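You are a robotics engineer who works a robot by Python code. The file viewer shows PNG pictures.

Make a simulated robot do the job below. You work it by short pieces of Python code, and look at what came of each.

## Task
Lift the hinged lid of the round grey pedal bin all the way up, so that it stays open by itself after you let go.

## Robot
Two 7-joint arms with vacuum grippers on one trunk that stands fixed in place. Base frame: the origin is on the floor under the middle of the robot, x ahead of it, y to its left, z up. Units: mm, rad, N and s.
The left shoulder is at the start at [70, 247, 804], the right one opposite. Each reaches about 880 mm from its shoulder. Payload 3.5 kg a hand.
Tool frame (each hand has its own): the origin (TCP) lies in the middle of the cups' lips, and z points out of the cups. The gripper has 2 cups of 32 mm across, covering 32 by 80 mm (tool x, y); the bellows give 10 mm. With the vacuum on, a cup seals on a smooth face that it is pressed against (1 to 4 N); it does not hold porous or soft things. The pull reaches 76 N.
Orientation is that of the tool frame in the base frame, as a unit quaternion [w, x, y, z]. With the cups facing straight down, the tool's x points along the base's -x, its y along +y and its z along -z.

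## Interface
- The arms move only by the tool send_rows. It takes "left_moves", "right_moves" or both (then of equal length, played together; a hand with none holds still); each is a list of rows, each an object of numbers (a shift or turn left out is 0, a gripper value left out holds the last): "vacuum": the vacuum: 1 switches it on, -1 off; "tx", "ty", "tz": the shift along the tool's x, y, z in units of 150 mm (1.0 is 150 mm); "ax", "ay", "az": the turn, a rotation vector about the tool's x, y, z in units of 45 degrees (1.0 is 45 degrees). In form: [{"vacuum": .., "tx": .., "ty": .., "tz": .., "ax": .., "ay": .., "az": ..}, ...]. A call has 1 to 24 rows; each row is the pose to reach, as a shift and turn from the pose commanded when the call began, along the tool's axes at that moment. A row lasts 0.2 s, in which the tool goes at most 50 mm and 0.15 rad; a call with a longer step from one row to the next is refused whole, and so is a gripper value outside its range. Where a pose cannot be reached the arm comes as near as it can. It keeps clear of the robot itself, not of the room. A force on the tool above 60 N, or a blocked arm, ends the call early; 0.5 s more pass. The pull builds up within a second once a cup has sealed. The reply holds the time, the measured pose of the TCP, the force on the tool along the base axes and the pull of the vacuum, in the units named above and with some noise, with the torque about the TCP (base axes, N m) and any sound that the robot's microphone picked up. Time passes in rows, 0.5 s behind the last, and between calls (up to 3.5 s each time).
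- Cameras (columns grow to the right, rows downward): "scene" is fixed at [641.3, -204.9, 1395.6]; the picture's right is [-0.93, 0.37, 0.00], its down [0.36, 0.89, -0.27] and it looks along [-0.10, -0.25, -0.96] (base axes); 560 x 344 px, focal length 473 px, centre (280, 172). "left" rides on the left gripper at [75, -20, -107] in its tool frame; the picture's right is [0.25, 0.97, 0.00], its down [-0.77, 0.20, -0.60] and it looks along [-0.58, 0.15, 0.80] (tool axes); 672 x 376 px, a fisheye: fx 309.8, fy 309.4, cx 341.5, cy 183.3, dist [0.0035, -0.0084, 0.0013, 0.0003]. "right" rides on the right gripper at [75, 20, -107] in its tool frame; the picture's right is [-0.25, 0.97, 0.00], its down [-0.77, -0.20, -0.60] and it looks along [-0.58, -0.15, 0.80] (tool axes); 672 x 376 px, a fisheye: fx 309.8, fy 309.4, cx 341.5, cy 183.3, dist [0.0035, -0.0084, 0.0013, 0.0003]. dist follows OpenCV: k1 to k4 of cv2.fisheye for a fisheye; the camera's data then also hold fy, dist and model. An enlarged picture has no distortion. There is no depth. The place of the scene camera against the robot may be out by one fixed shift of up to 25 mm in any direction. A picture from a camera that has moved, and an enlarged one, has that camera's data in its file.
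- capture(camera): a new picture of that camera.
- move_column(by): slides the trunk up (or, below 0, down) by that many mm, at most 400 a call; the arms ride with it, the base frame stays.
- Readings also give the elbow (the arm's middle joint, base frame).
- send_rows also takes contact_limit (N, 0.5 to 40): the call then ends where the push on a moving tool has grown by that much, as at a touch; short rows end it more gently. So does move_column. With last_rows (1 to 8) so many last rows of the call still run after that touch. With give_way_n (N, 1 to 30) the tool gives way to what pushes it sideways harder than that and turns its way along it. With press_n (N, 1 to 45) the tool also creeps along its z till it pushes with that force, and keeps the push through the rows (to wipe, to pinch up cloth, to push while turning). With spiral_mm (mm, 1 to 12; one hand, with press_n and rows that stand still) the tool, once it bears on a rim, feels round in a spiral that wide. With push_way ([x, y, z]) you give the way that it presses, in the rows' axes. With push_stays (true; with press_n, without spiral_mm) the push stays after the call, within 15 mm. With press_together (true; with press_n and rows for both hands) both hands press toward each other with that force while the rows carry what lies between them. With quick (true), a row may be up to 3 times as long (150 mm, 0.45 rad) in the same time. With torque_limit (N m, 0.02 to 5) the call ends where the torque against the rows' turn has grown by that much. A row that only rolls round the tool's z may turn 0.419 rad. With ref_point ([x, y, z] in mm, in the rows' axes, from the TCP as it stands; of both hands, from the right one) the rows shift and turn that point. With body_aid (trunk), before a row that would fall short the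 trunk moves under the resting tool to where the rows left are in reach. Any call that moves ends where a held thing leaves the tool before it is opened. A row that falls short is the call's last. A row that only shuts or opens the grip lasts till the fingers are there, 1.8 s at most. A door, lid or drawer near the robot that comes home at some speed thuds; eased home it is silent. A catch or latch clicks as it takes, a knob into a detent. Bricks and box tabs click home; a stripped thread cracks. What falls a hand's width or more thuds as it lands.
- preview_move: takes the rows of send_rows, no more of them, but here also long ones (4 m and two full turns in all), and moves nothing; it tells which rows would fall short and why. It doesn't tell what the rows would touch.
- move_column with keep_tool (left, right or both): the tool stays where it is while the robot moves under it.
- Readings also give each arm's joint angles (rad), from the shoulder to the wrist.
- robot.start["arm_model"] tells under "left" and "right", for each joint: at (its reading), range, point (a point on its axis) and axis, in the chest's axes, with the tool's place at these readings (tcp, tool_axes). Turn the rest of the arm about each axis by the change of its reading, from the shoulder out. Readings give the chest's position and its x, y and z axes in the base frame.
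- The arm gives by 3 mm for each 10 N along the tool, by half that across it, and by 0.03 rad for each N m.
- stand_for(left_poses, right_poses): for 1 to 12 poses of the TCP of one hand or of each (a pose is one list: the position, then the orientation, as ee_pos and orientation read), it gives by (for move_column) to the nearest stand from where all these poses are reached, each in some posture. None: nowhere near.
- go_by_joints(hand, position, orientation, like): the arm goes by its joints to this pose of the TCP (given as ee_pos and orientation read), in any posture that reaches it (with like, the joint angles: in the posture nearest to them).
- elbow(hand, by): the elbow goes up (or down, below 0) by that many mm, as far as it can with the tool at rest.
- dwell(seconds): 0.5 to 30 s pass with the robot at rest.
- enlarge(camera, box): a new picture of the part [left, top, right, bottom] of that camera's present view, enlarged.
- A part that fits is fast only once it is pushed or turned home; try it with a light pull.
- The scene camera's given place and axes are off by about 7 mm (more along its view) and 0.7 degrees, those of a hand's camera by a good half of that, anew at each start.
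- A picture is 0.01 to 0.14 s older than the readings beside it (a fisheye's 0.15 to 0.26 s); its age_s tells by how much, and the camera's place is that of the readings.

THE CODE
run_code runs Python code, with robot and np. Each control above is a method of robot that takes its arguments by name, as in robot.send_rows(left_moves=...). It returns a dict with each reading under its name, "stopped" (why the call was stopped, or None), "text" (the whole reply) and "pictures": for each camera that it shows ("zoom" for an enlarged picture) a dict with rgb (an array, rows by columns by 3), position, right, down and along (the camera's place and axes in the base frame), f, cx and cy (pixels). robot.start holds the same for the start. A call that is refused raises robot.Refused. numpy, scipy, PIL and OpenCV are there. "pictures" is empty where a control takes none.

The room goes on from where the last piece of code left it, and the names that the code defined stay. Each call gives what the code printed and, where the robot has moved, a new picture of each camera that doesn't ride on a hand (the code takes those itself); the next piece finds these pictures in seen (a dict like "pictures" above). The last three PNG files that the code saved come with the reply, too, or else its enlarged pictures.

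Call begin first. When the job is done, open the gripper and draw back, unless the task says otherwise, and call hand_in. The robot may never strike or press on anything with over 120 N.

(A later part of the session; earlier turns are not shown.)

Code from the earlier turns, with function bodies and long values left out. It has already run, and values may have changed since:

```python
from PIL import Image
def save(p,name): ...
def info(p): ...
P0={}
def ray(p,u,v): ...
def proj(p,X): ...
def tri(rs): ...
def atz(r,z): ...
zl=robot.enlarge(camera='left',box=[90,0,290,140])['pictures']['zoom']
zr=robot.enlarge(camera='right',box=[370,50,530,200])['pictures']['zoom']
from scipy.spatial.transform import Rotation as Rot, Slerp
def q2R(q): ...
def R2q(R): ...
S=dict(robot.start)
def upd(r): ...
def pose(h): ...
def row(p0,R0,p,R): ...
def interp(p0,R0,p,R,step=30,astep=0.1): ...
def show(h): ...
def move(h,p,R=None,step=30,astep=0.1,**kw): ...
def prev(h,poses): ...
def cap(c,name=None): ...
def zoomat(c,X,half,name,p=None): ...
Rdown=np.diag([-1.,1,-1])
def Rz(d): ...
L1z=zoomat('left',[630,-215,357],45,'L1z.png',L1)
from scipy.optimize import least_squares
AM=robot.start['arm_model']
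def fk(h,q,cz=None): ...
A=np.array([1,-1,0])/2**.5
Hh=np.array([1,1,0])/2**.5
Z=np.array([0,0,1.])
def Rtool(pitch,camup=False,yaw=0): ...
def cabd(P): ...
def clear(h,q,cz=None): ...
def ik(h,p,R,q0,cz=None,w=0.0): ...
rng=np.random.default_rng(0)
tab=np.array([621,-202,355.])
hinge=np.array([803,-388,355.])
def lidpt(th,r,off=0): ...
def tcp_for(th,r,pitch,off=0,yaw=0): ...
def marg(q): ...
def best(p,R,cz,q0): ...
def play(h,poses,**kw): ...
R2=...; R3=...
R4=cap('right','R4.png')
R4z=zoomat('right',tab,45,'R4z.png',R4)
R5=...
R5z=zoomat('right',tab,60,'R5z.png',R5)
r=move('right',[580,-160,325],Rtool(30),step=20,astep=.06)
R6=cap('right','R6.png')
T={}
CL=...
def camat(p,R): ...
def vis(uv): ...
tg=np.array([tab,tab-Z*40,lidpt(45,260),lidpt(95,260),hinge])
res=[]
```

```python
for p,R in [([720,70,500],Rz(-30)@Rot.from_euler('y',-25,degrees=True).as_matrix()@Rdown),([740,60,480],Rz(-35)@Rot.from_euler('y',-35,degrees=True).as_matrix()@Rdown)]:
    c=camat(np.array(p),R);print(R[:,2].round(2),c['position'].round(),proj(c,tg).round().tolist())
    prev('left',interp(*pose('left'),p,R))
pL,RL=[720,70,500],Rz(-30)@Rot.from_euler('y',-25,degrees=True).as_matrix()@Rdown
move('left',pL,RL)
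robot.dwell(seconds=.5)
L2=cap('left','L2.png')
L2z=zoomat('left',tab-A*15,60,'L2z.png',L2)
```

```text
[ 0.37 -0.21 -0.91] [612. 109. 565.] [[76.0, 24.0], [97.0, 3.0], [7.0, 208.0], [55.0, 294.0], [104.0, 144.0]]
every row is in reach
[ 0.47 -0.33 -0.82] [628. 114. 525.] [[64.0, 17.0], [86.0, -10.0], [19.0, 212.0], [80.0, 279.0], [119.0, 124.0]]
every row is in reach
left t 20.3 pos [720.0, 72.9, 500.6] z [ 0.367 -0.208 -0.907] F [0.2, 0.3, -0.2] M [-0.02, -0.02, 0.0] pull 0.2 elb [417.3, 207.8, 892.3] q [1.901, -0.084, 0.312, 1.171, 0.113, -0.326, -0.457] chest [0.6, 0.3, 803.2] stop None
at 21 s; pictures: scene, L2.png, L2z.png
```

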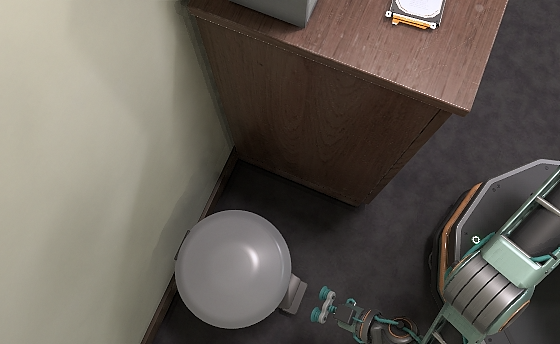

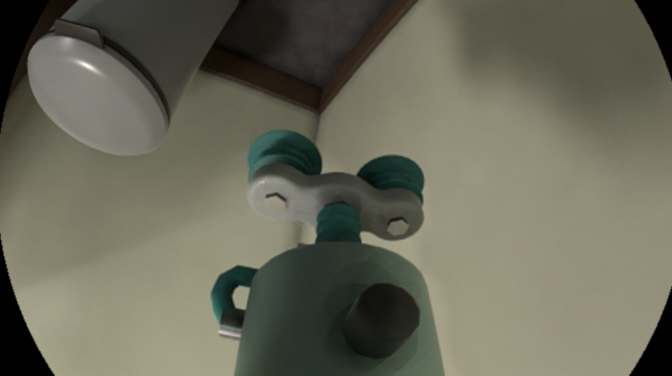

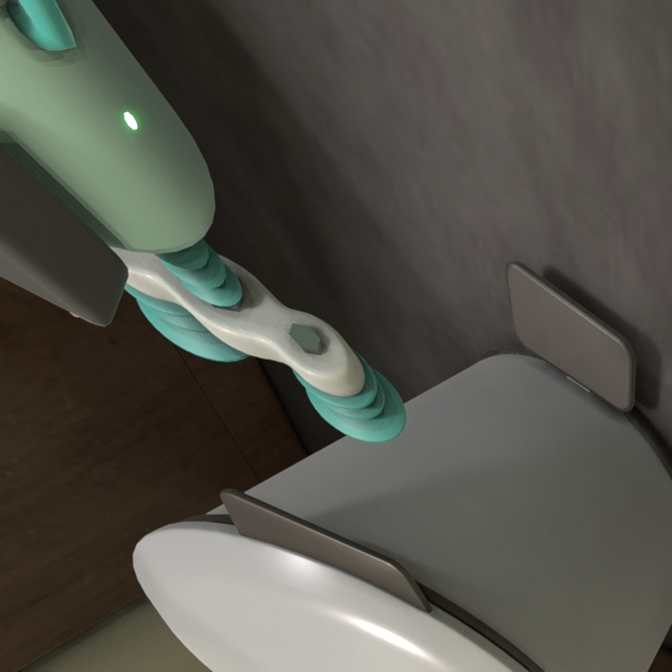

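```python
an=np.radians(46.2);Hh=np.array([np.cos(an),np.sin(an),0]);A=np.array([np.sin(an),-np.cos(an),0])
tabo=np.array([622,-201.1,348.5])  # underside of outer edge
hinge=tabo+A*257; hinge[2]=352
print(hinge)
R=Rtool(26)
liptop=tabo+A*15-Z*20
p=liptop+16*R[:,0]
print(p)
prev('right',interp(*pose('right'),p-A*35,R)+[(p,R)])
r=move('right',p-A*35,R,step=8,astep=.03)
r=move('right',p,R,step=2.5,contact_limit=2.5)
def side(name,X=None,half=60):
    c=cap('left'); X=pose('right')[0] if X is None else X
    return zoomat('left',X,half,name,c)
L3z=side('L3z.png',tab,40)
zs2=robot.enlarge(camera='scene',box=[260,255,360,335])['pictures']['zoom'];save(zs2,'zs.png')
```

```text
[ 807.49237862 -378.98079568  352.        ]
[ 627.76402168 -206.62749806  314.11929526]
every row is in reach
right t 21.9 pos [600.9, -182.5, 313.0] z [ 0.647 -0.623 -0.44 ] F [0.2, -0.4, -0.1] M [0.01, 0.02, 0.01] pull 0.1 elb [372.3, -111.1, 663.7] q [1.229, -0.365, 0.244, 0.915, 1.255, 0.405, 0.967] chest [0.8, 0.2, 802.8] stop None
   cabinet clearance of axis 160
right t 25.4 pos [629.5, -206.7, 312.8] z [ 0.649 -0.622 -0.438] F [0.2, -0.2, 0.4] M [-0.03, 0.0, 0.04] pull 0.0 elb [380.5, -134.4, 662.4] q [1.225, -0.298, 0.269, 0.843, 1.189, 0.442, 0.862] chest [0.7, 0.3, 802.8] stop None
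   cabinet clearance of axis 147
at 25 s; pictures: scene, L3z.png, zs.png
```

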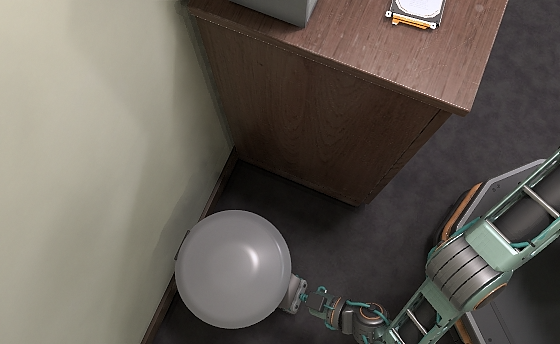

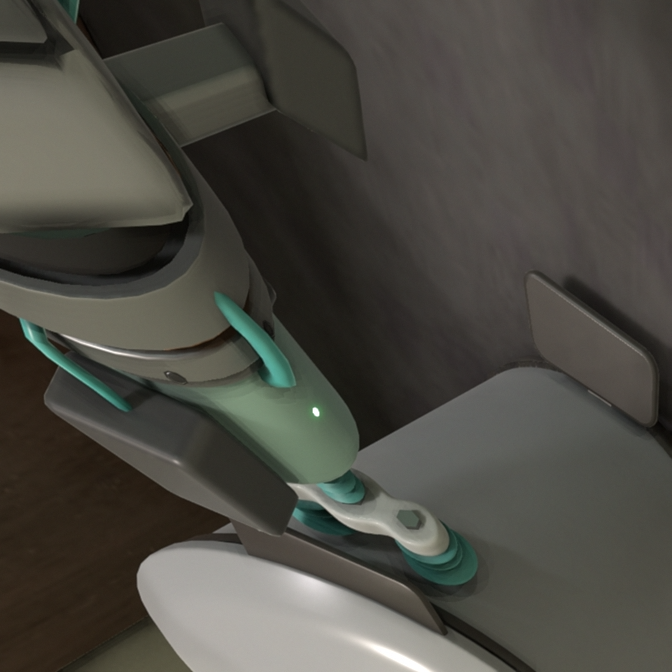

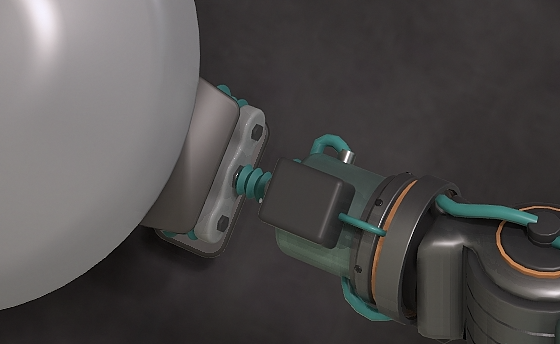

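```python
def arc(th,r,pitch,off=0):
    R=Rtool(pitch);return lidpt(th,r,off)+16*R[:,0],R
p1,R=arc(0,243,26,-10)
r=move('right',p1,R,step=2,contact_limit=5)
if not r.get('bad'):
    r=play('right',[arc(t,243,26,-10) for t in np.arange(0.5,5.01,.5)],contact_limit=7)
d=upd(robot.dwell(seconds=1));show('right')
L3z=side('L3z.png',tab,40)
zs2=robot.enlarge(camera='scene',box=[260,255,360,335])['pictures']['zoom'];save(zs2,'zs.png')
```

```text
right t 27.4 pos [626.5, -207.0, 329.3] z [ 0.651 -0.62  -0.439] F [-0.3, -0.2, -0.5] M [0.01, 0.01, 0.0] pull 0.1 elb [386.2, -131.7, 676.6] q [1.283, -0.291, 0.293, 0.941, 1.218, 0.456, 0.906] chest [0.6, 0.4, 802.8] stop None
   cabinet clearance of axis 144
right t 29.8 pos [627.1, -204.6, 348.7] z [ 0.652 -0.618 -0.439] F [-0.8, -0.4, -1.2] M [-0.01, 0.01, -0.02] pull 0.1 elb [394.4, -135.4, 697.5] q [1.344, -0.288, 0.318, 1.021, 1.243, 0.456, 0.932] chest [0.7, 0.3, 802.8] stop None
   cabinet clearance of axis 142
right t 30.8 pos [627.1, -204.5, 348.5] z [ 0.652 -0.618 -0.439] F [-0.6, -0.2, -1.4] M [-0.07, 0.0, 0.01] pull 0.1 elb [397.3, -135.4, 700.4] q [1.344, -0.288, 0.318, 1.019, 1.243, 0.456, 0.932] chest [0.7, 0.3, 802.8] stop None
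at 31 s; pictures: scene, L3z.png, zs.png
```

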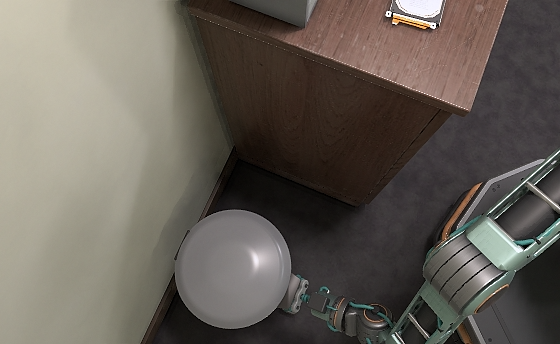

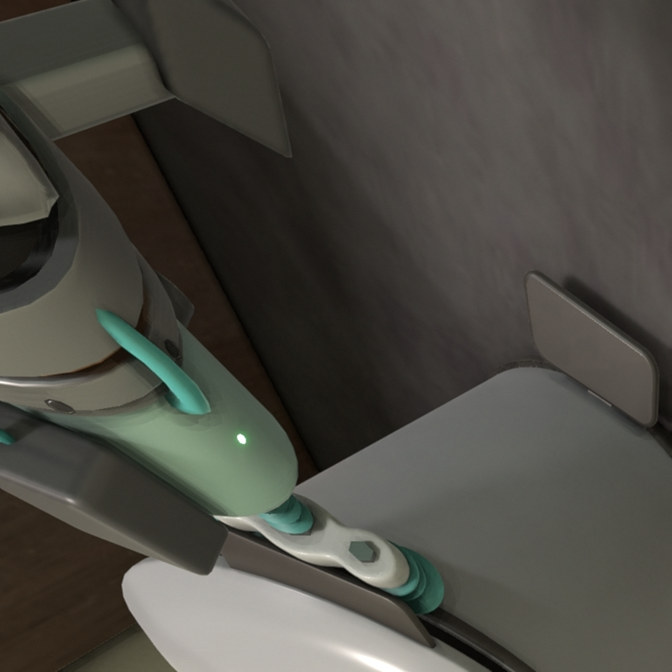

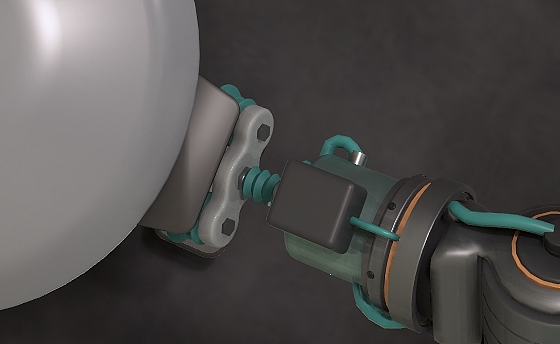

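```python
path=[arc(t,np.interp(t,[5,11,20],[243,241,230]),26,np.interp(t,[5,25],[-10,-5])) for t in np.arange(6,25.01,1)]
r=play('right',path,contact_limit=5)
d=upd(robot.dwell(seconds=1));show('right')
Rv=cap('right','Rv.png')
L3z=side('L3z.png',lidpt(20,200),70)
zs2=robot.enlarge(camera='scene',box=[160,200,360,344])['pictures']['zoom'];save(zs2,'zs.png')
```

```text
right t 35.2 pos [650.2, -228.1, 429.8] z [ 0.648 -0.626 -0.434] F [-1.8, 0.8, -0.5] M [-0.02, -0.02, 0.02] pull 0.2 elb [416.3, -158.1, 779.1] q [1.583, -0.22, 0.368, 1.26, 1.25, 0.438, 0.932] chest [0.6, 0.3, 802.8] stop None
   cabinet clearance of axis 126
right t 36.2 pos [650.4, -228.0, 430.0] z [ 0.651 -0.624 -0.432] F [-1.4, 0.1, 0.3] M [0.01, 0.0, 0.0] pull 0.0 elb [416.3, -158.1, 779.1] q [1.583, -0.22, 0.368, 1.26, 1.248, 0.44, 0.932] chest [0.6, 0.3, 802.8] stop None
at 36 s; pictures: scene, Rv.png, L3z.png, zs.png
```

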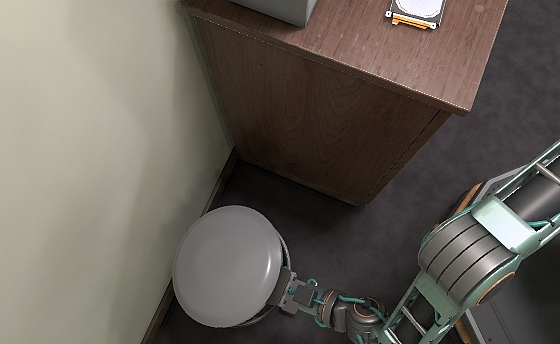

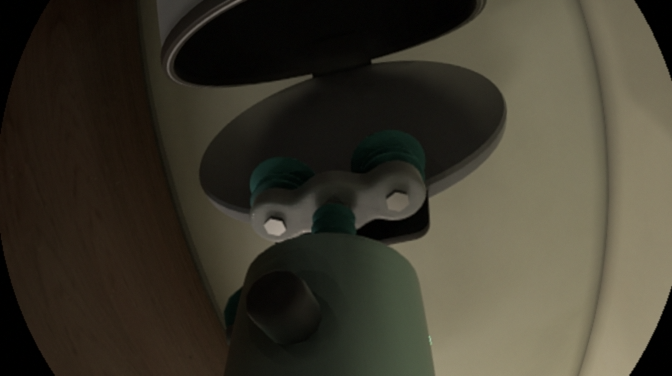

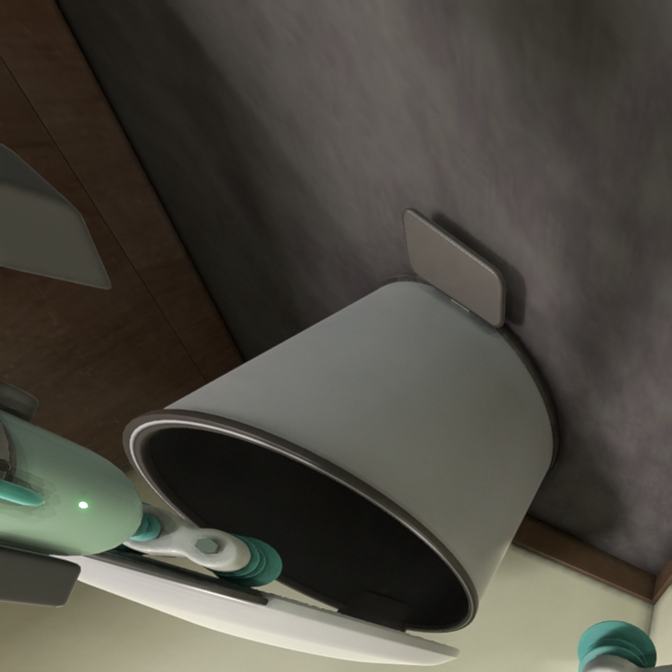

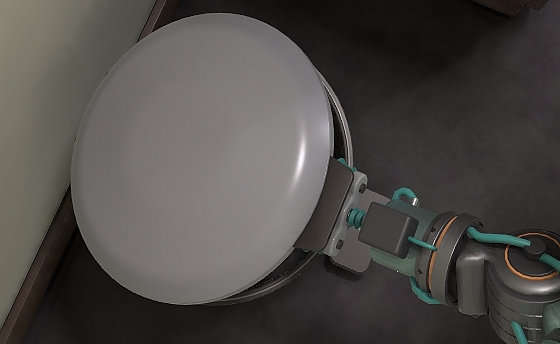

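```python
def seg(a,b,st=1.5):
    return [arc(t,np.interp(t,[25,45,70,90],[230,222,210,200]),np.interp(t,[25,45,85],[26,24,8]),-5) for t in np.linspace(a,b,int(np.ceil((b-a)/st))+1)[1:]]
prev('right',seg(25,100,4))
r=play('right',seg(25,40),contact_limit=5)
if not r.get('bad') and clear('right',S['right_joint angles'])>100:
    r=play('right',seg(40,55),contact_limit=5)
d=upd(robot.dwell(seconds=1));show('right')
Rv=cap('right','Rv.png')
L3z=side('L3z.png',lidpt(45,160),80)
```

```text
every row is in reach
right t 39.1 pos [675.2, -253.0, 479.1] z [ 0.653 -0.631 -0.42 ] F [-1.5, 1.8, 0.9] M [-0.02, -0.03, 0.02] pull 0.0 elb [422.8, -180.2, 818.0] q [1.696, -0.166, 0.365, 1.311, 1.204, 0.422, 0.866] chest [0.5, 0.4, 802.8] stop None
   cabinet clearance of axis 116
right t 41.9 pos [712.4, -286.4, 511.8] z [ 0.677 -0.649 -0.347] F [-0.3, 0.4, -0.8] M [-0.02, 0.03, -0.01] pull 0.2 elb [423.4, -188.5, 828.1] q [1.721, -0.133, 0.304, 1.236, 1.154, 0.443, 0.792] chest [0.7, 0.3, 802.8] stop None
   cabinet clearance of axis 109
right t 42.9 pos [712.4, -286.4, 511.5] z [ 0.677 -0.649 -0.347] F [-0.1, -0.1, -0.2] M [-0.01, 0.0, 0.0] pull 0.1 elb [423.4, -188.5, 828.1] q [1.721, -0.133, 0.304, 1.236, 1.152, 0.443, 0.792] chest [0.7, 0.3, 802.8] stop None
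at 43 s; pictures: scene, Rv.png, L3z.png
```

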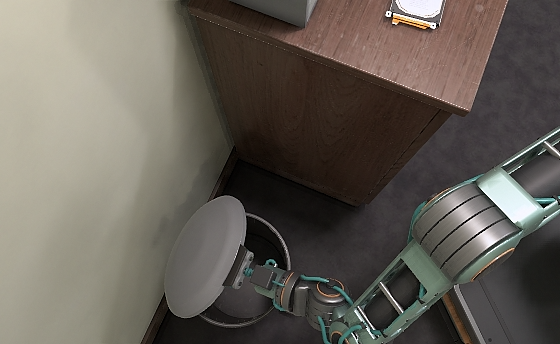

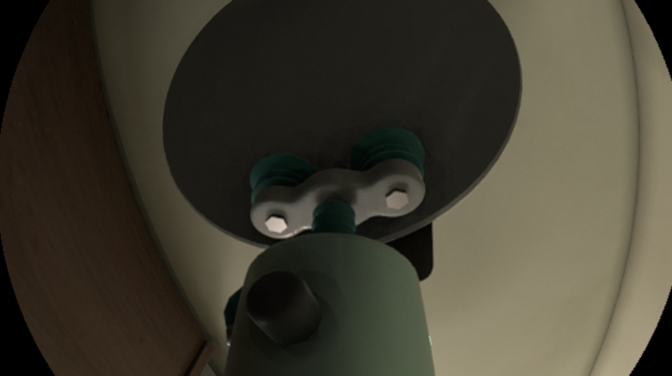

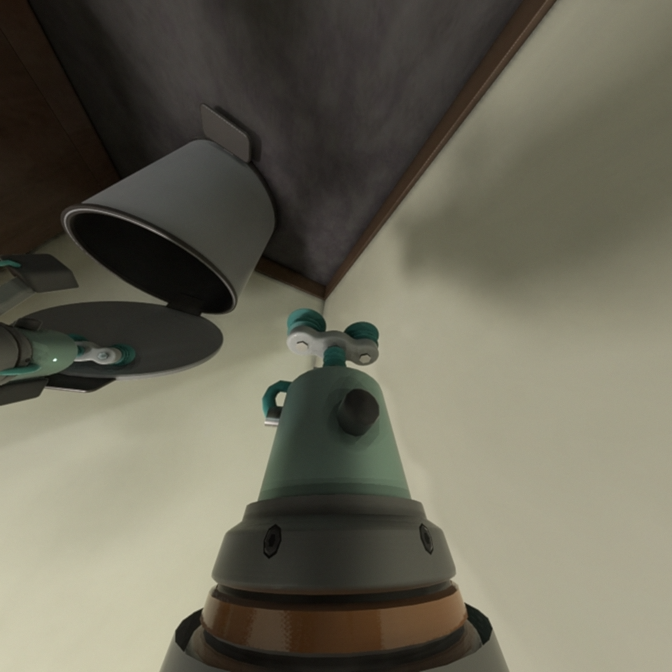

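```python
r=play('right',seg(55,68),contact_limit=4)
if not r.get('bad') and clear('right',S['right_joint angles'])>90:
    r=play('right',seg(68,80,1.2),contact_limit=4)
d=upd(robot.dwell(seconds=1));show('right')
Rv=cap('right','Rv.png')
Lv=cap('left','Lv.png')
zs2=robot.enlarge(camera='scene',box=[120,190,320,344])['pictures']['zoom'];save(zs2,'zs.png')
```

```text
right t 45.4 pos [744.6, -319.1, 530.5] z [ 0.696 -0.673 -0.251] F [-0.6, 1.3, 0.2] M [0.01, 0.0, -0.05] pull 0.1 elb [425.2, -195.0, 813.7] q [1.682, -0.119, 0.225, 1.1, 1.11, 0.464, 0.717] chest [0.6, 0.3, 802.8] stop None
   cabinet clearance of axis 103
right t 47.8 pos [776.7, -349.3, 536.3] z [ 0.711 -0.681 -0.176] F [-0.3, 0.7, 0.7] M [0.01, -0.02, -0.01] pull 0.0 elb [427.1, -208.1, 785.7] q [1.607, -0.099, 0.154, 0.913, 1.038, 0.463, 0.625] chest [0.7, 0.3, 802.8] stop None
   cabinet clearance of axis 95
right t 48.8 pos [776.7, -349.2, 536.1] z [ 0.708 -0.683 -0.177] F [-0.4, 0.6, 0.8] M [0.02, 0.0, -0.01] pull 0.0 elb [427.1, -208.1, 785.7] q [1.607, -0.099, 0.152, 0.913, 1.038, 0.463, 0.625] chest [0.7, 0.3, 802.8] stop None
at 49 s; pictures: scene, Rv.png, Lv.png, zs.png
```

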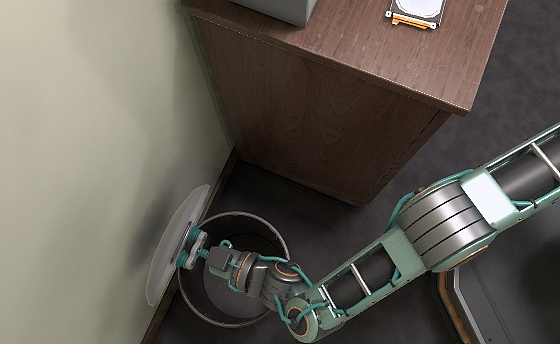

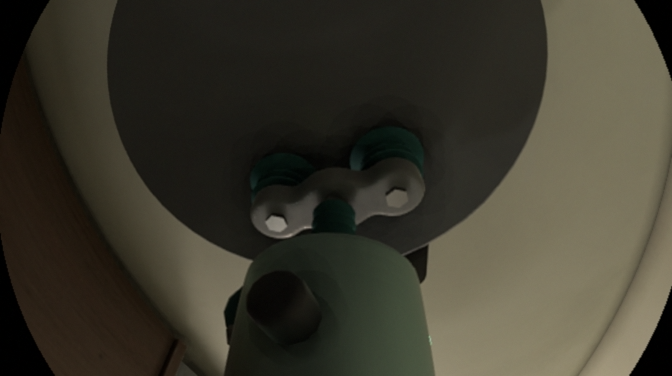

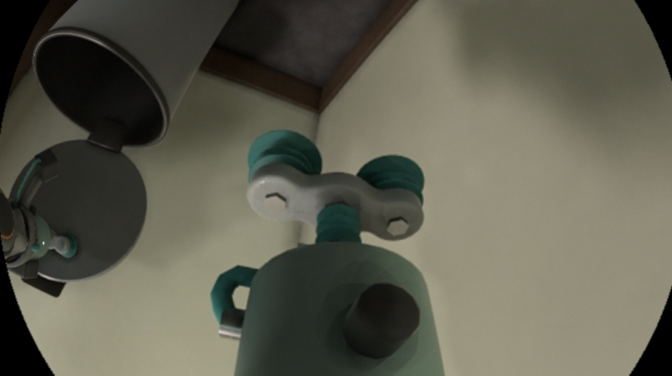

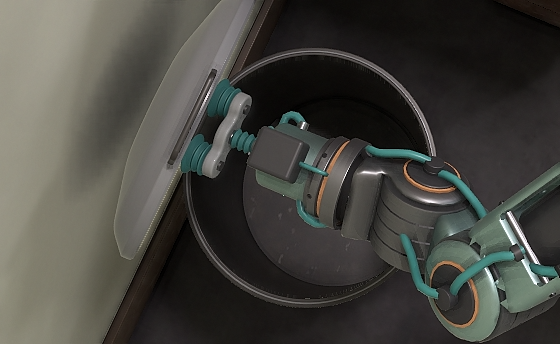

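```python
r=play('right',[arc(t,np.interp(t,[80,90],[205,197]),10,-5) for t in np.arange(80.6,91,.6)],contact_limit=2.5)
print(r['text'])
d=upd(robot.dwell(seconds=2));show('right');print([l for l in d['text'].split('\n') if 'sound' in l or 'hear' in l])
Rv=cap('right','Rv.png')
Lv=cap('left','Lv.png')
zs2=robot.enlarge(camera='scene',box=[110,180,310,334])['pictures']['zoom'];save(zs2,'zs.png')
```

```text
right t 52.9 pos [803.5, -375.1, 534.5] z [ 0.716 -0.676 -0.173] F [-0.5, 0.8, -0.4] M [0.0, 0.01, -0.01] pull 0.0 elb [424.7, -220.0, 761.6] q [1.534, -0.066, 0.106, 0.726, 0.927, 0.41, 0.518] chest [0.7, 0.3, 802.8] stop None
   cabinet clearance of axis 87
time: 52.9
left_ee_pos: [719.9, 73.2, 500.2]
left_orientation: [0.209, 0.253, 0.943, -0.054]
left_contact_force: [-0.1, 0.0, 0.9]
left_moment: [-0.01, -0.03, 0.0]
left_pull: 0.1
left_joint angles: [1.901, -0.082, 0.312, 1.173, 0.112, -0.325, -0.457]
left_elbow: [414.0, 207.1, 891.8]
right_ee_pos: [803.5, -375.1, 534.5]
right_orientation: [0.598, 0.285, 0.711, -0.236]
right_contact_force: [-0.5, 0.8, -0.4]
right_moment: [0.0, 0.01, -0.01]
right_pull: 0.0
right_joint angles: [1.534, -0.066, 0.106, 0.726, 0.927, 0.41, 0.518]
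right_elbow: [424.7, -220.0, 761.6]
right joints allow a turn about the tool's z of: [5.76, -4.363]
trunk travel left (down, up): [-300.0, 540.0]
chest position: [0.7, 0.3, 802.8]
chest axes: [[1.0, 0.0, -0.0002], [0.0, 1.0, 0.0], [0.0002, 0.0, 1.0]]
right t 54.9 pos [803.4, -375.0, 534.1] z [ 0.716 -0.676 -0.173] F [0.5, 0.6, 0.3] M [0.01, -0.01, 0.0] pull 0.1 elb [425.9, -220.3, 758.7] q [1.534, -0.066, 0.106, 0.726, 0.927, 0.41, 0.52] chest [0.7, 0.3, 802.8] stop None
[]
at 55 s; pictures: scene, Rv.png, Lv.png, zs.png
```

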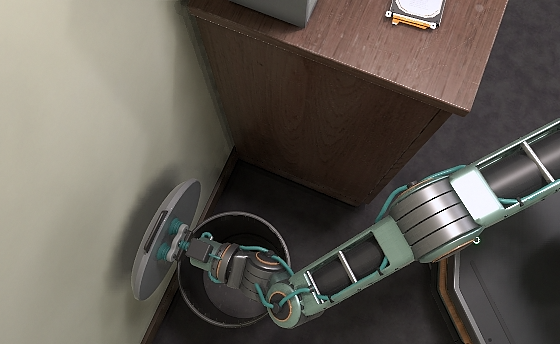

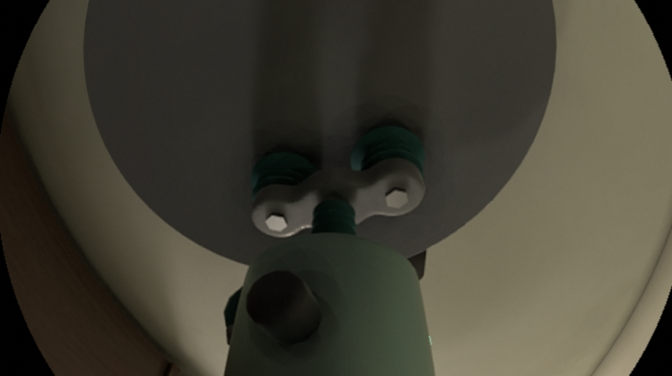

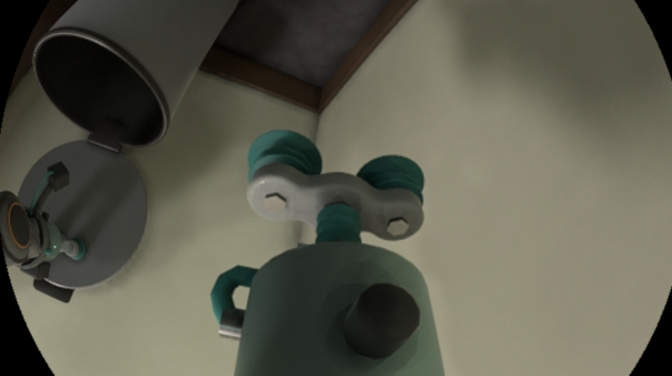

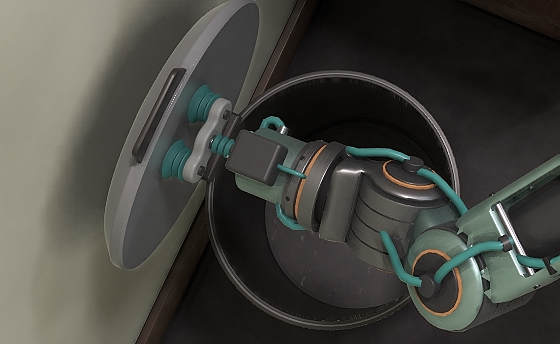

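```python
def arcs(a,b): return [arc(t,np.interp(t,[90,100],[197,190]),10,-5) for t in np.arange(a,b,.5)]
prev('right',arcs(91,106)[::2])
r=play('right',arcs(91,98),contact_limit=2.5)
print(r['text'].split('time')[0])
d=upd(robot.dwell(seconds=2));show('right')
Rv=cap('right','Rv.png')
zs2=robot.enlarge(camera='scene',box=[110,180,310,334])['pictures']['zoom'];save(zs2,'zs.png')
```

```text
every row is in reach
right t 58.1 pos [820.8, -391.1, 526.7] z [ 0.711 -0.683 -0.167] F [0.5, 0.4, -0.6] M [0.01, 0.02, 0.02] pull 0.1 elb [417.8, -224.7, 720.4] q [1.419, -0.052, 0.079, 0.476, 0.866, 0.319, 0.405] chest [0.7, 0.3, 802.8] stop None
   cabinet clearance of axis 83

right t 60.1 pos [820.7, -390.9, 526.5] z [ 0.712 -0.682 -0.169] F [0.1, 0.2, 1.0] M [-0.01, -0.01, 0.0] pull 0.1 elb [417.8, -224.7, 720.4] q [1.419, -0.052, 0.079, 0.478, 0.866, 0.321, 0.407] chest [0.7, 0.3, 802.8] stop None
at 60 s; pictures: scene, Rv.png, zs.png
```

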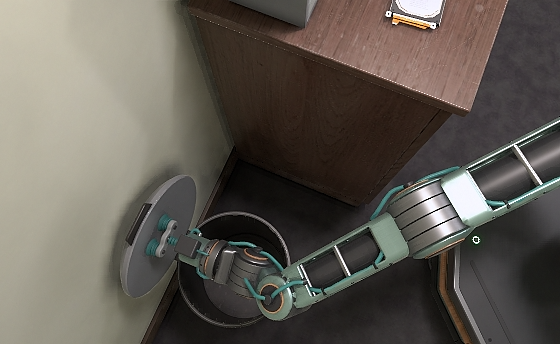

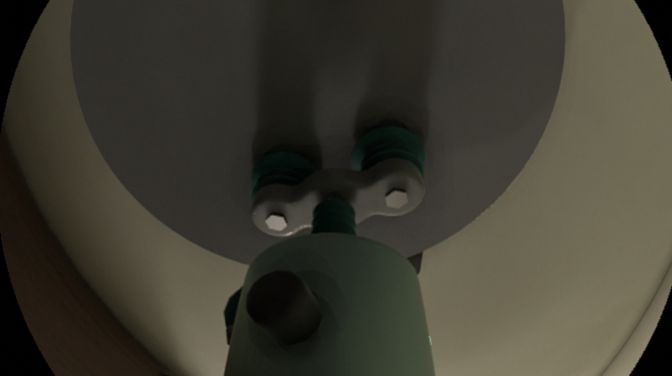

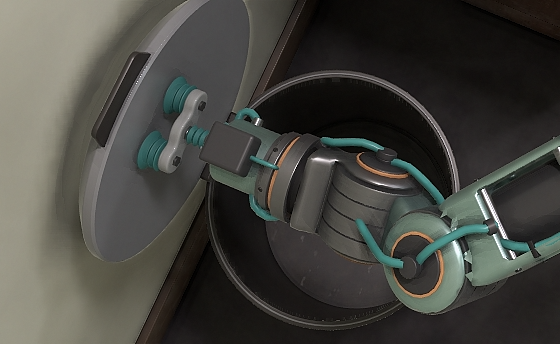

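```python
p,R=pose('right')
r=move('right',p-A*12,R,step=4)
d=upd(robot.move_column(by=-45,keep_tool='both'));print(d['text'].split('time')[0]);show('right');print(clear('right',S['right_joint angles']))
if clear('right',S['right_joint angles'])>80:
    d=upd(robot.move_column(by=-45,keep_tool='both'));print(d['text'].split('time')[0]);show('right');print(clear('right',S['right_joint angles']))
zs2=robot.enlarge(camera='scene',box=[110,180,310,334])['pictures']['zoom'];save(zs2,'zs.png')
```

```text
right t 61.0 pos [811.2, -383.1, 527.0] z [ 0.712 -0.682 -0.168] F [-0.3, 0.2, 0.6] M [0.03, -0.01, 0.02] pull 0.0 elb [417.9, -220.3, 735.1] q [1.468, -0.061, 0.091, 0.592, 0.899, 0.365, 0.459] chest [0.6, 0.3, 802.8] stop None
   cabinet clearance of axis 85

right t 62.4 pos [811.6, -383.1, 526.6] z [ 0.71  -0.684 -0.168] F [-0.1, 0.4, 0.5] M [-0.02, -0.01, -0.01] pull 0.0 elb [425.5, -224.8, 742.5] q [1.606, -0.049, 0.122, 0.757, 0.92, 0.394, 0.471] chest [-0.3, -0.4, 760.9] stop None
82.06621079673545

right t 63.7 pos [811.4, -383.4, 527.1] z [ 0.71  -0.684 -0.168] F [0.0, -0.1, 0.7] M [0.02, 0.0, -0.02] pull 0.1 elb [426.0, -230.7, 744.8] q [1.737, -0.04, 0.131, 0.887, 0.929, 0.391, 0.473] chest [0.4, -0.8, 714.4] stop None
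79.6371746922017
at 64 s; pictures: scene, zs.png
```

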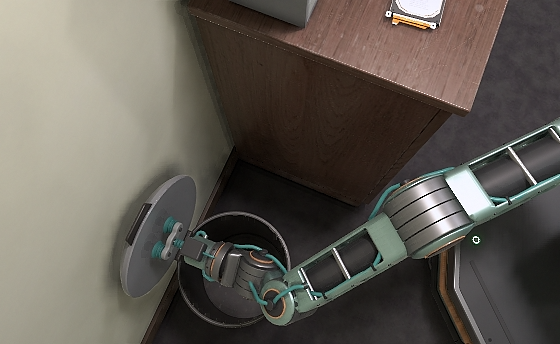

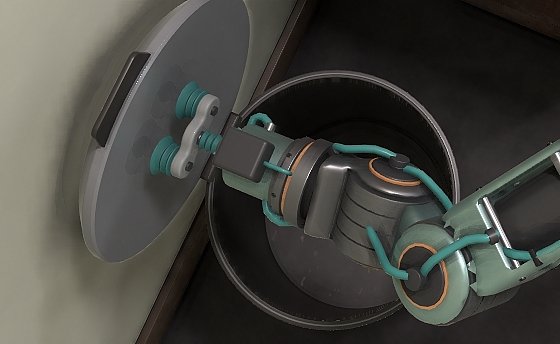

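```python
r=play('right',[arc(t,190,8,-5) for t in np.arange(94.5,103.1,.5)],contact_limit=2.2)
print(r['text'].split('time')[0])
d=upd(robot.dwell(seconds=2));show('right')
zs2=robot.enlarge(camera='scene',box=[100,170,300,334])['pictures']['zoom'];save(zs2,'zs.png')
Lv=cap('left','Lv.png')
```

```text
!! time: 67.0
left_ee_pos: [721.2, 71.9, 499.6]
left_orientation: [0.209, 0.253, 0.943, -0.054]
left_contact_force: [0.6, 0.1, -0.6]
left_moment: [-0.01, 0.01, 0.02]
left_pull: 0.1
left_joint angles: [2.079, -0.056, 0.358, 1.244, 0.154, -0.431, -0.452]
left_elbow: [397.1, 213.3, 862.7]
right_ee_pos: [825.0, -394.9, 523.9]
right_orientation: [0.607, 0.282, 0.701, -0.245]
right_contact_force: [-2.8, 0. | off by [-8.2  8.8  1.5]
right t 67.0 pos [825.0, -394.9, 523.9] z [ 0.713 -0.686 -0.143] F [-2.8, 0.9, -0.4] M [-0.03, -0.03, 0.01] pull 0.0 elb [426.8, -232.2, 721.0] q [1.669, -0.033, 0.103, 0.757, 0.894, 0.372, 0.429] chest [0.2, -0.8, 714.6] stop stopped in row 14 (right hand): the force on the tool changed by as much as was asked; the commanded pose now lies on the row's line, as far along as the tool got
   cabinet clearance of axis 77

right t 69.0 pos [825.0, -394.9, 523.9] z [ 0.716 -0.684 -0.141] F [-2.1, 1.3, -0.2] M [-0.02, -0.05, -0.01] pull 0.1 elb [426.8, -232.2, 721.0] q [1.669, -0.033, 0.103, 0.757, 0.894, 0.372, 0.429] chest [0.2, -0.8, 714.7] stop None
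at 69 s; pictures: scene, zs.png, Lv.png
```

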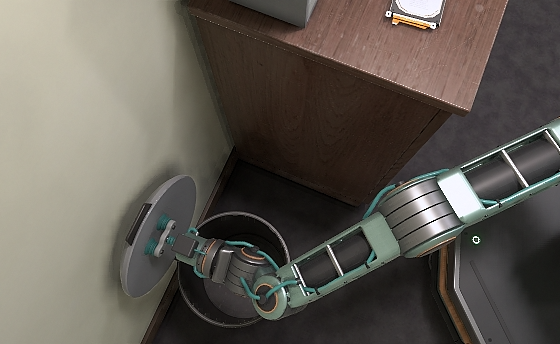

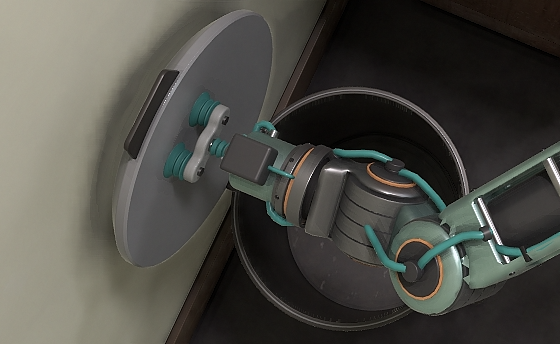

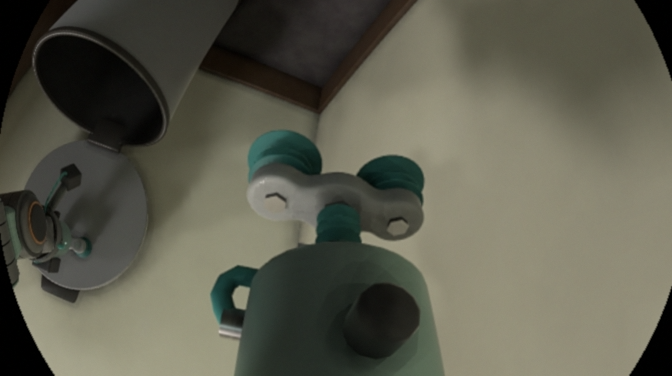

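```python
before=robot.enlarge(camera='scene',box=[100,160,320,344])['pictures']['zoom']
p,R=pose('right')
r=move('right',p-A*25,R,step=4)
r=move('right',p-A*130+Z*30,Rtool(25),step=15,astep=.05)
if not r.get('bad'):
    d=upd(robot.move_column(by=90));show('right')
    r=move('right',[620,-150,700],Rtool(55),step=20,astep=.06)
a1=robot.enlarge(camera='scene',box=[100,160,320,344])['pictures']['zoom']
d=upd(robot.dwell(seconds=10));print(d['text'])
a2=robot.enlarge(camera='scene',box=[100,160,320,344])['pictures']['zoom']
Image.fromarray(np.hstack([before['rgb'],a1['rgb'],a2['rgb']]).astype(np.uint8)).save('cmp.png')
Rv=cap('right','Rv.png');Lv=cap('left','Lv.png')
```

```text
right t 70.8 pos [806.7, -378.1, 523.9] z [ 0.713 -0.686 -0.143] F [0.3, 0.3, -0.4] M [-0.01, 0.0, 0.02] pull 0.0 elb [427.2, -224.1, 739.6] q [1.721, -0.051, 0.133, 0.895, 0.96, 0.424, 0.504] chest [0.3, -0.8, 714.7] stop None
   cabinet clearance of axis 82
right t 72.7 pos [731.6, -306.6, 554.4] z [ 0.657 -0.626 -0.42 ] F [-0.6, -0.6, 0.1] M [0.03, 0.02, 0.0] pull 0.1 elb [399.2, -220.5, 853.4] q [2.056, -0.042, 0.335, 1.395, 1.042, 0.284, 0.593] chest [0.2, -0.7, 714.7] stop None
   cabinet clearance of axis 89
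right t 74.3 pos [731.0, -306.4, 643.8] z [ 0.655 -0.627 -0.421] F [0.1, -0.3, -0.4] M [-0.03, 0.04, 0.0] pull 0.1 elb [400.1, -221.1, 944.1] q [2.054, -0.042, 0.335, 1.389, 1.04, 0.283, 0.59] chest [-0.4, 0.8, 804.5] stop None
right t 76.8 pos [621.6, -149.8, 702.2] z [ 0.421 -0.396 -0.816] F [0.3, -0.2, 0.6] M [-0.02, 0.0, 0.01] pull 0.0 elb [342.3, -209.8, 1034.7] q [2.34, -0.044, 0.709, 1.593, 1.115, -0.278, 0.6] chest [-0.5, 0.7, 804.6] stop None
   cabinet clearance of axis 188
time: 86.8
left_ee_pos: [721.0, 73.0, 589.4]
left_orientation: [0.209, 0.253, 0.943, -0.054]
left_contact_force: [-0.6, 0.1, 0.2]
left_mean force: [0.05, -0.01, 0.0]
left_moment: [-0.02, -0.04, -0.03]
left_pull: 0.1
left_joint angles: [2.079, -0.056, 0.356, 1.244, 0.152, -0.431, -0.452]
left_elbow: [394.2, 215.3, 950.6]
right_ee_pos: [619.8, -148.7, 701.9]
right_orientation: [0.282, 0.353, 0.885, -0.111]
right_contact_force: [0.5, 0.6, 0.3]
right_mean force: [-0.03, 0.06, -0.04]
right_moment: [0.01, 0.01, -0.01]
right_pull: 0.1
right_joint angles: [2.342, -0.044, 0.707, 1.592, 1.115, -0.279, 0.599]
right_elbow: [342.3, -209.8, 1034.7]
trunk travel left (down, up): [-300.0, 540.0]
chest position: [-0.5, 0.8, 804.6]
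chest axes: [[1.0, 0.0, -0.0002], [0.0, 1.0, 0.0], [0.0002, 0.0, 1.0]]
at 87 s; pictures: scene, cmp.png, Rv.png, Lv.png
```

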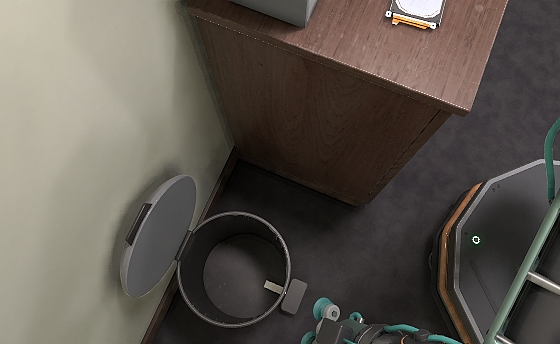

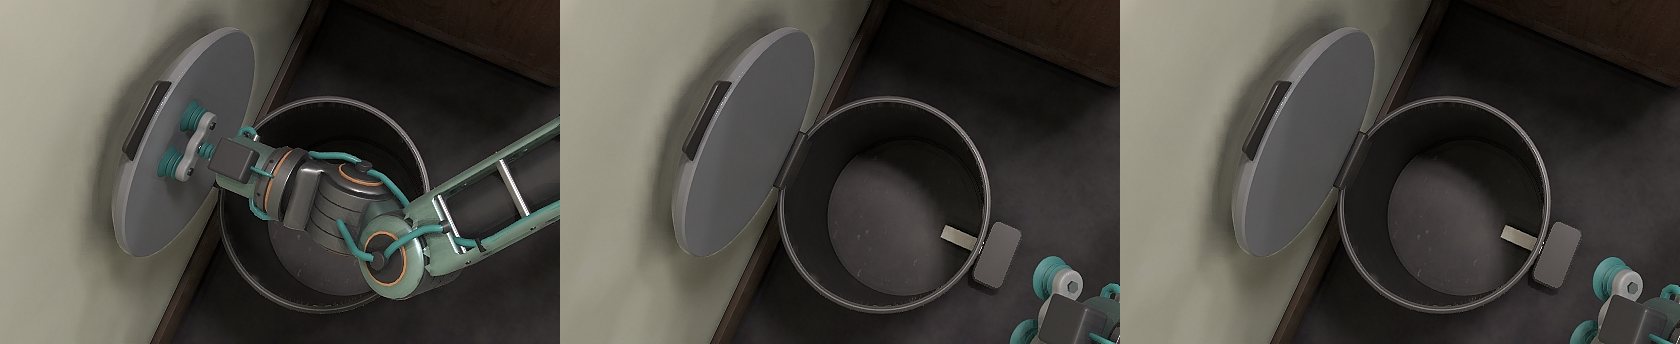

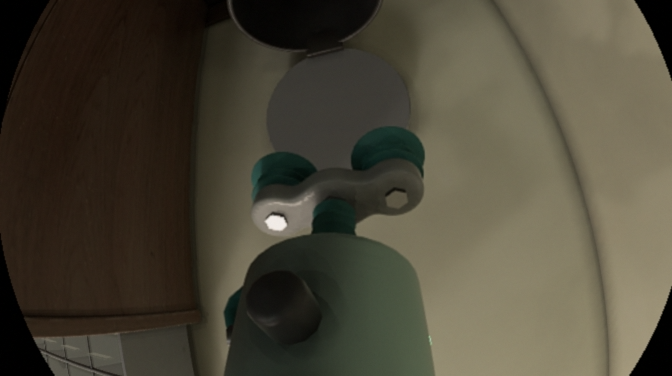

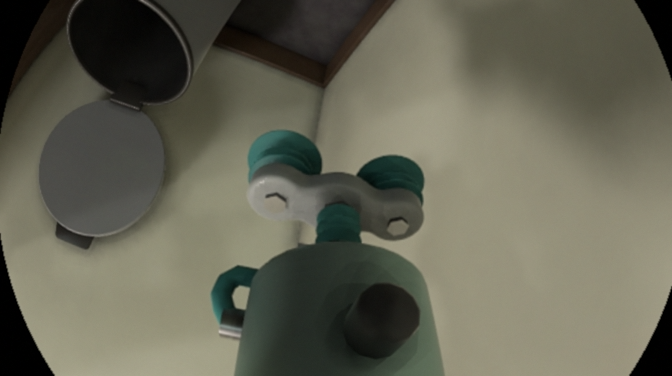

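```python
sc=cap('scene')
# fit lid angle to its underside outline in the left camera
pts=[(39,178),(90,237),(164,163),(112,99),(60,120),(140,218)]
def res(x):
    th,r,c=x;t=np.radians(th);u=-A*np.cos(t)+Z*np.sin(t)
    ph=np.linspace(0,2*np.pi,1500)[:,None]
    C=hinge+c*u+r*(np.cos(ph)*u+np.sin(ph)*Hh);uv=proj(Lv,C)
    return [np.linalg.norm(uv-np.array(p),axis=1).min() for p in pts]
s=least_squares(res,[98,120,122],diff_step=1e-2);print(s.x.round(1),s.fun.round(1))
print('tab',tri([ray(Lv,55,235),ray(sc,146,203)]),tri([ray(Lv,88,249),ray(sc,126,240)]))
Image.fromarray(np.hstack([P0['scene']['rgb'],sc['rgb']]).astype(np.uint8)).save('cmp.png')
zoomat('left',lidpt(100,130),85,'Lz.png',Lv)
print(S['left_pull'],S['right_pull'])
```

```text
[ 93.9 122.9 125.5] [0.6 0.5 2.1 0.9 1.5 0.3]
tab (array([ 798.01746776, -436.58434835,  613.18339804]), [np.float64(7.750941794441403), np.float64(7.7509417944414905)]) (array([ 847.39425803, -388.98654514,  612.47484758]), [np.float64(7.561867857822769), np.float64(7.561867857822659)])
0.1 0.1
at 87 s; pictures: cmp.png, Lz.png
```

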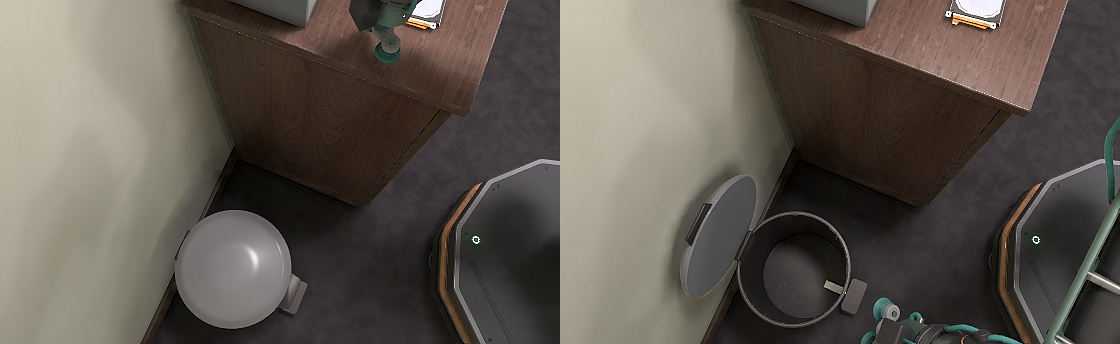

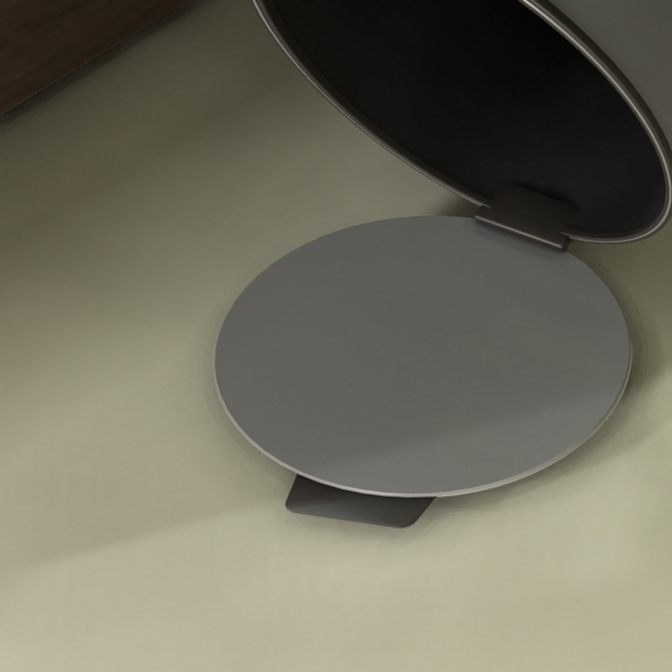

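Request:
hand_in()

```text
Handed in.
```

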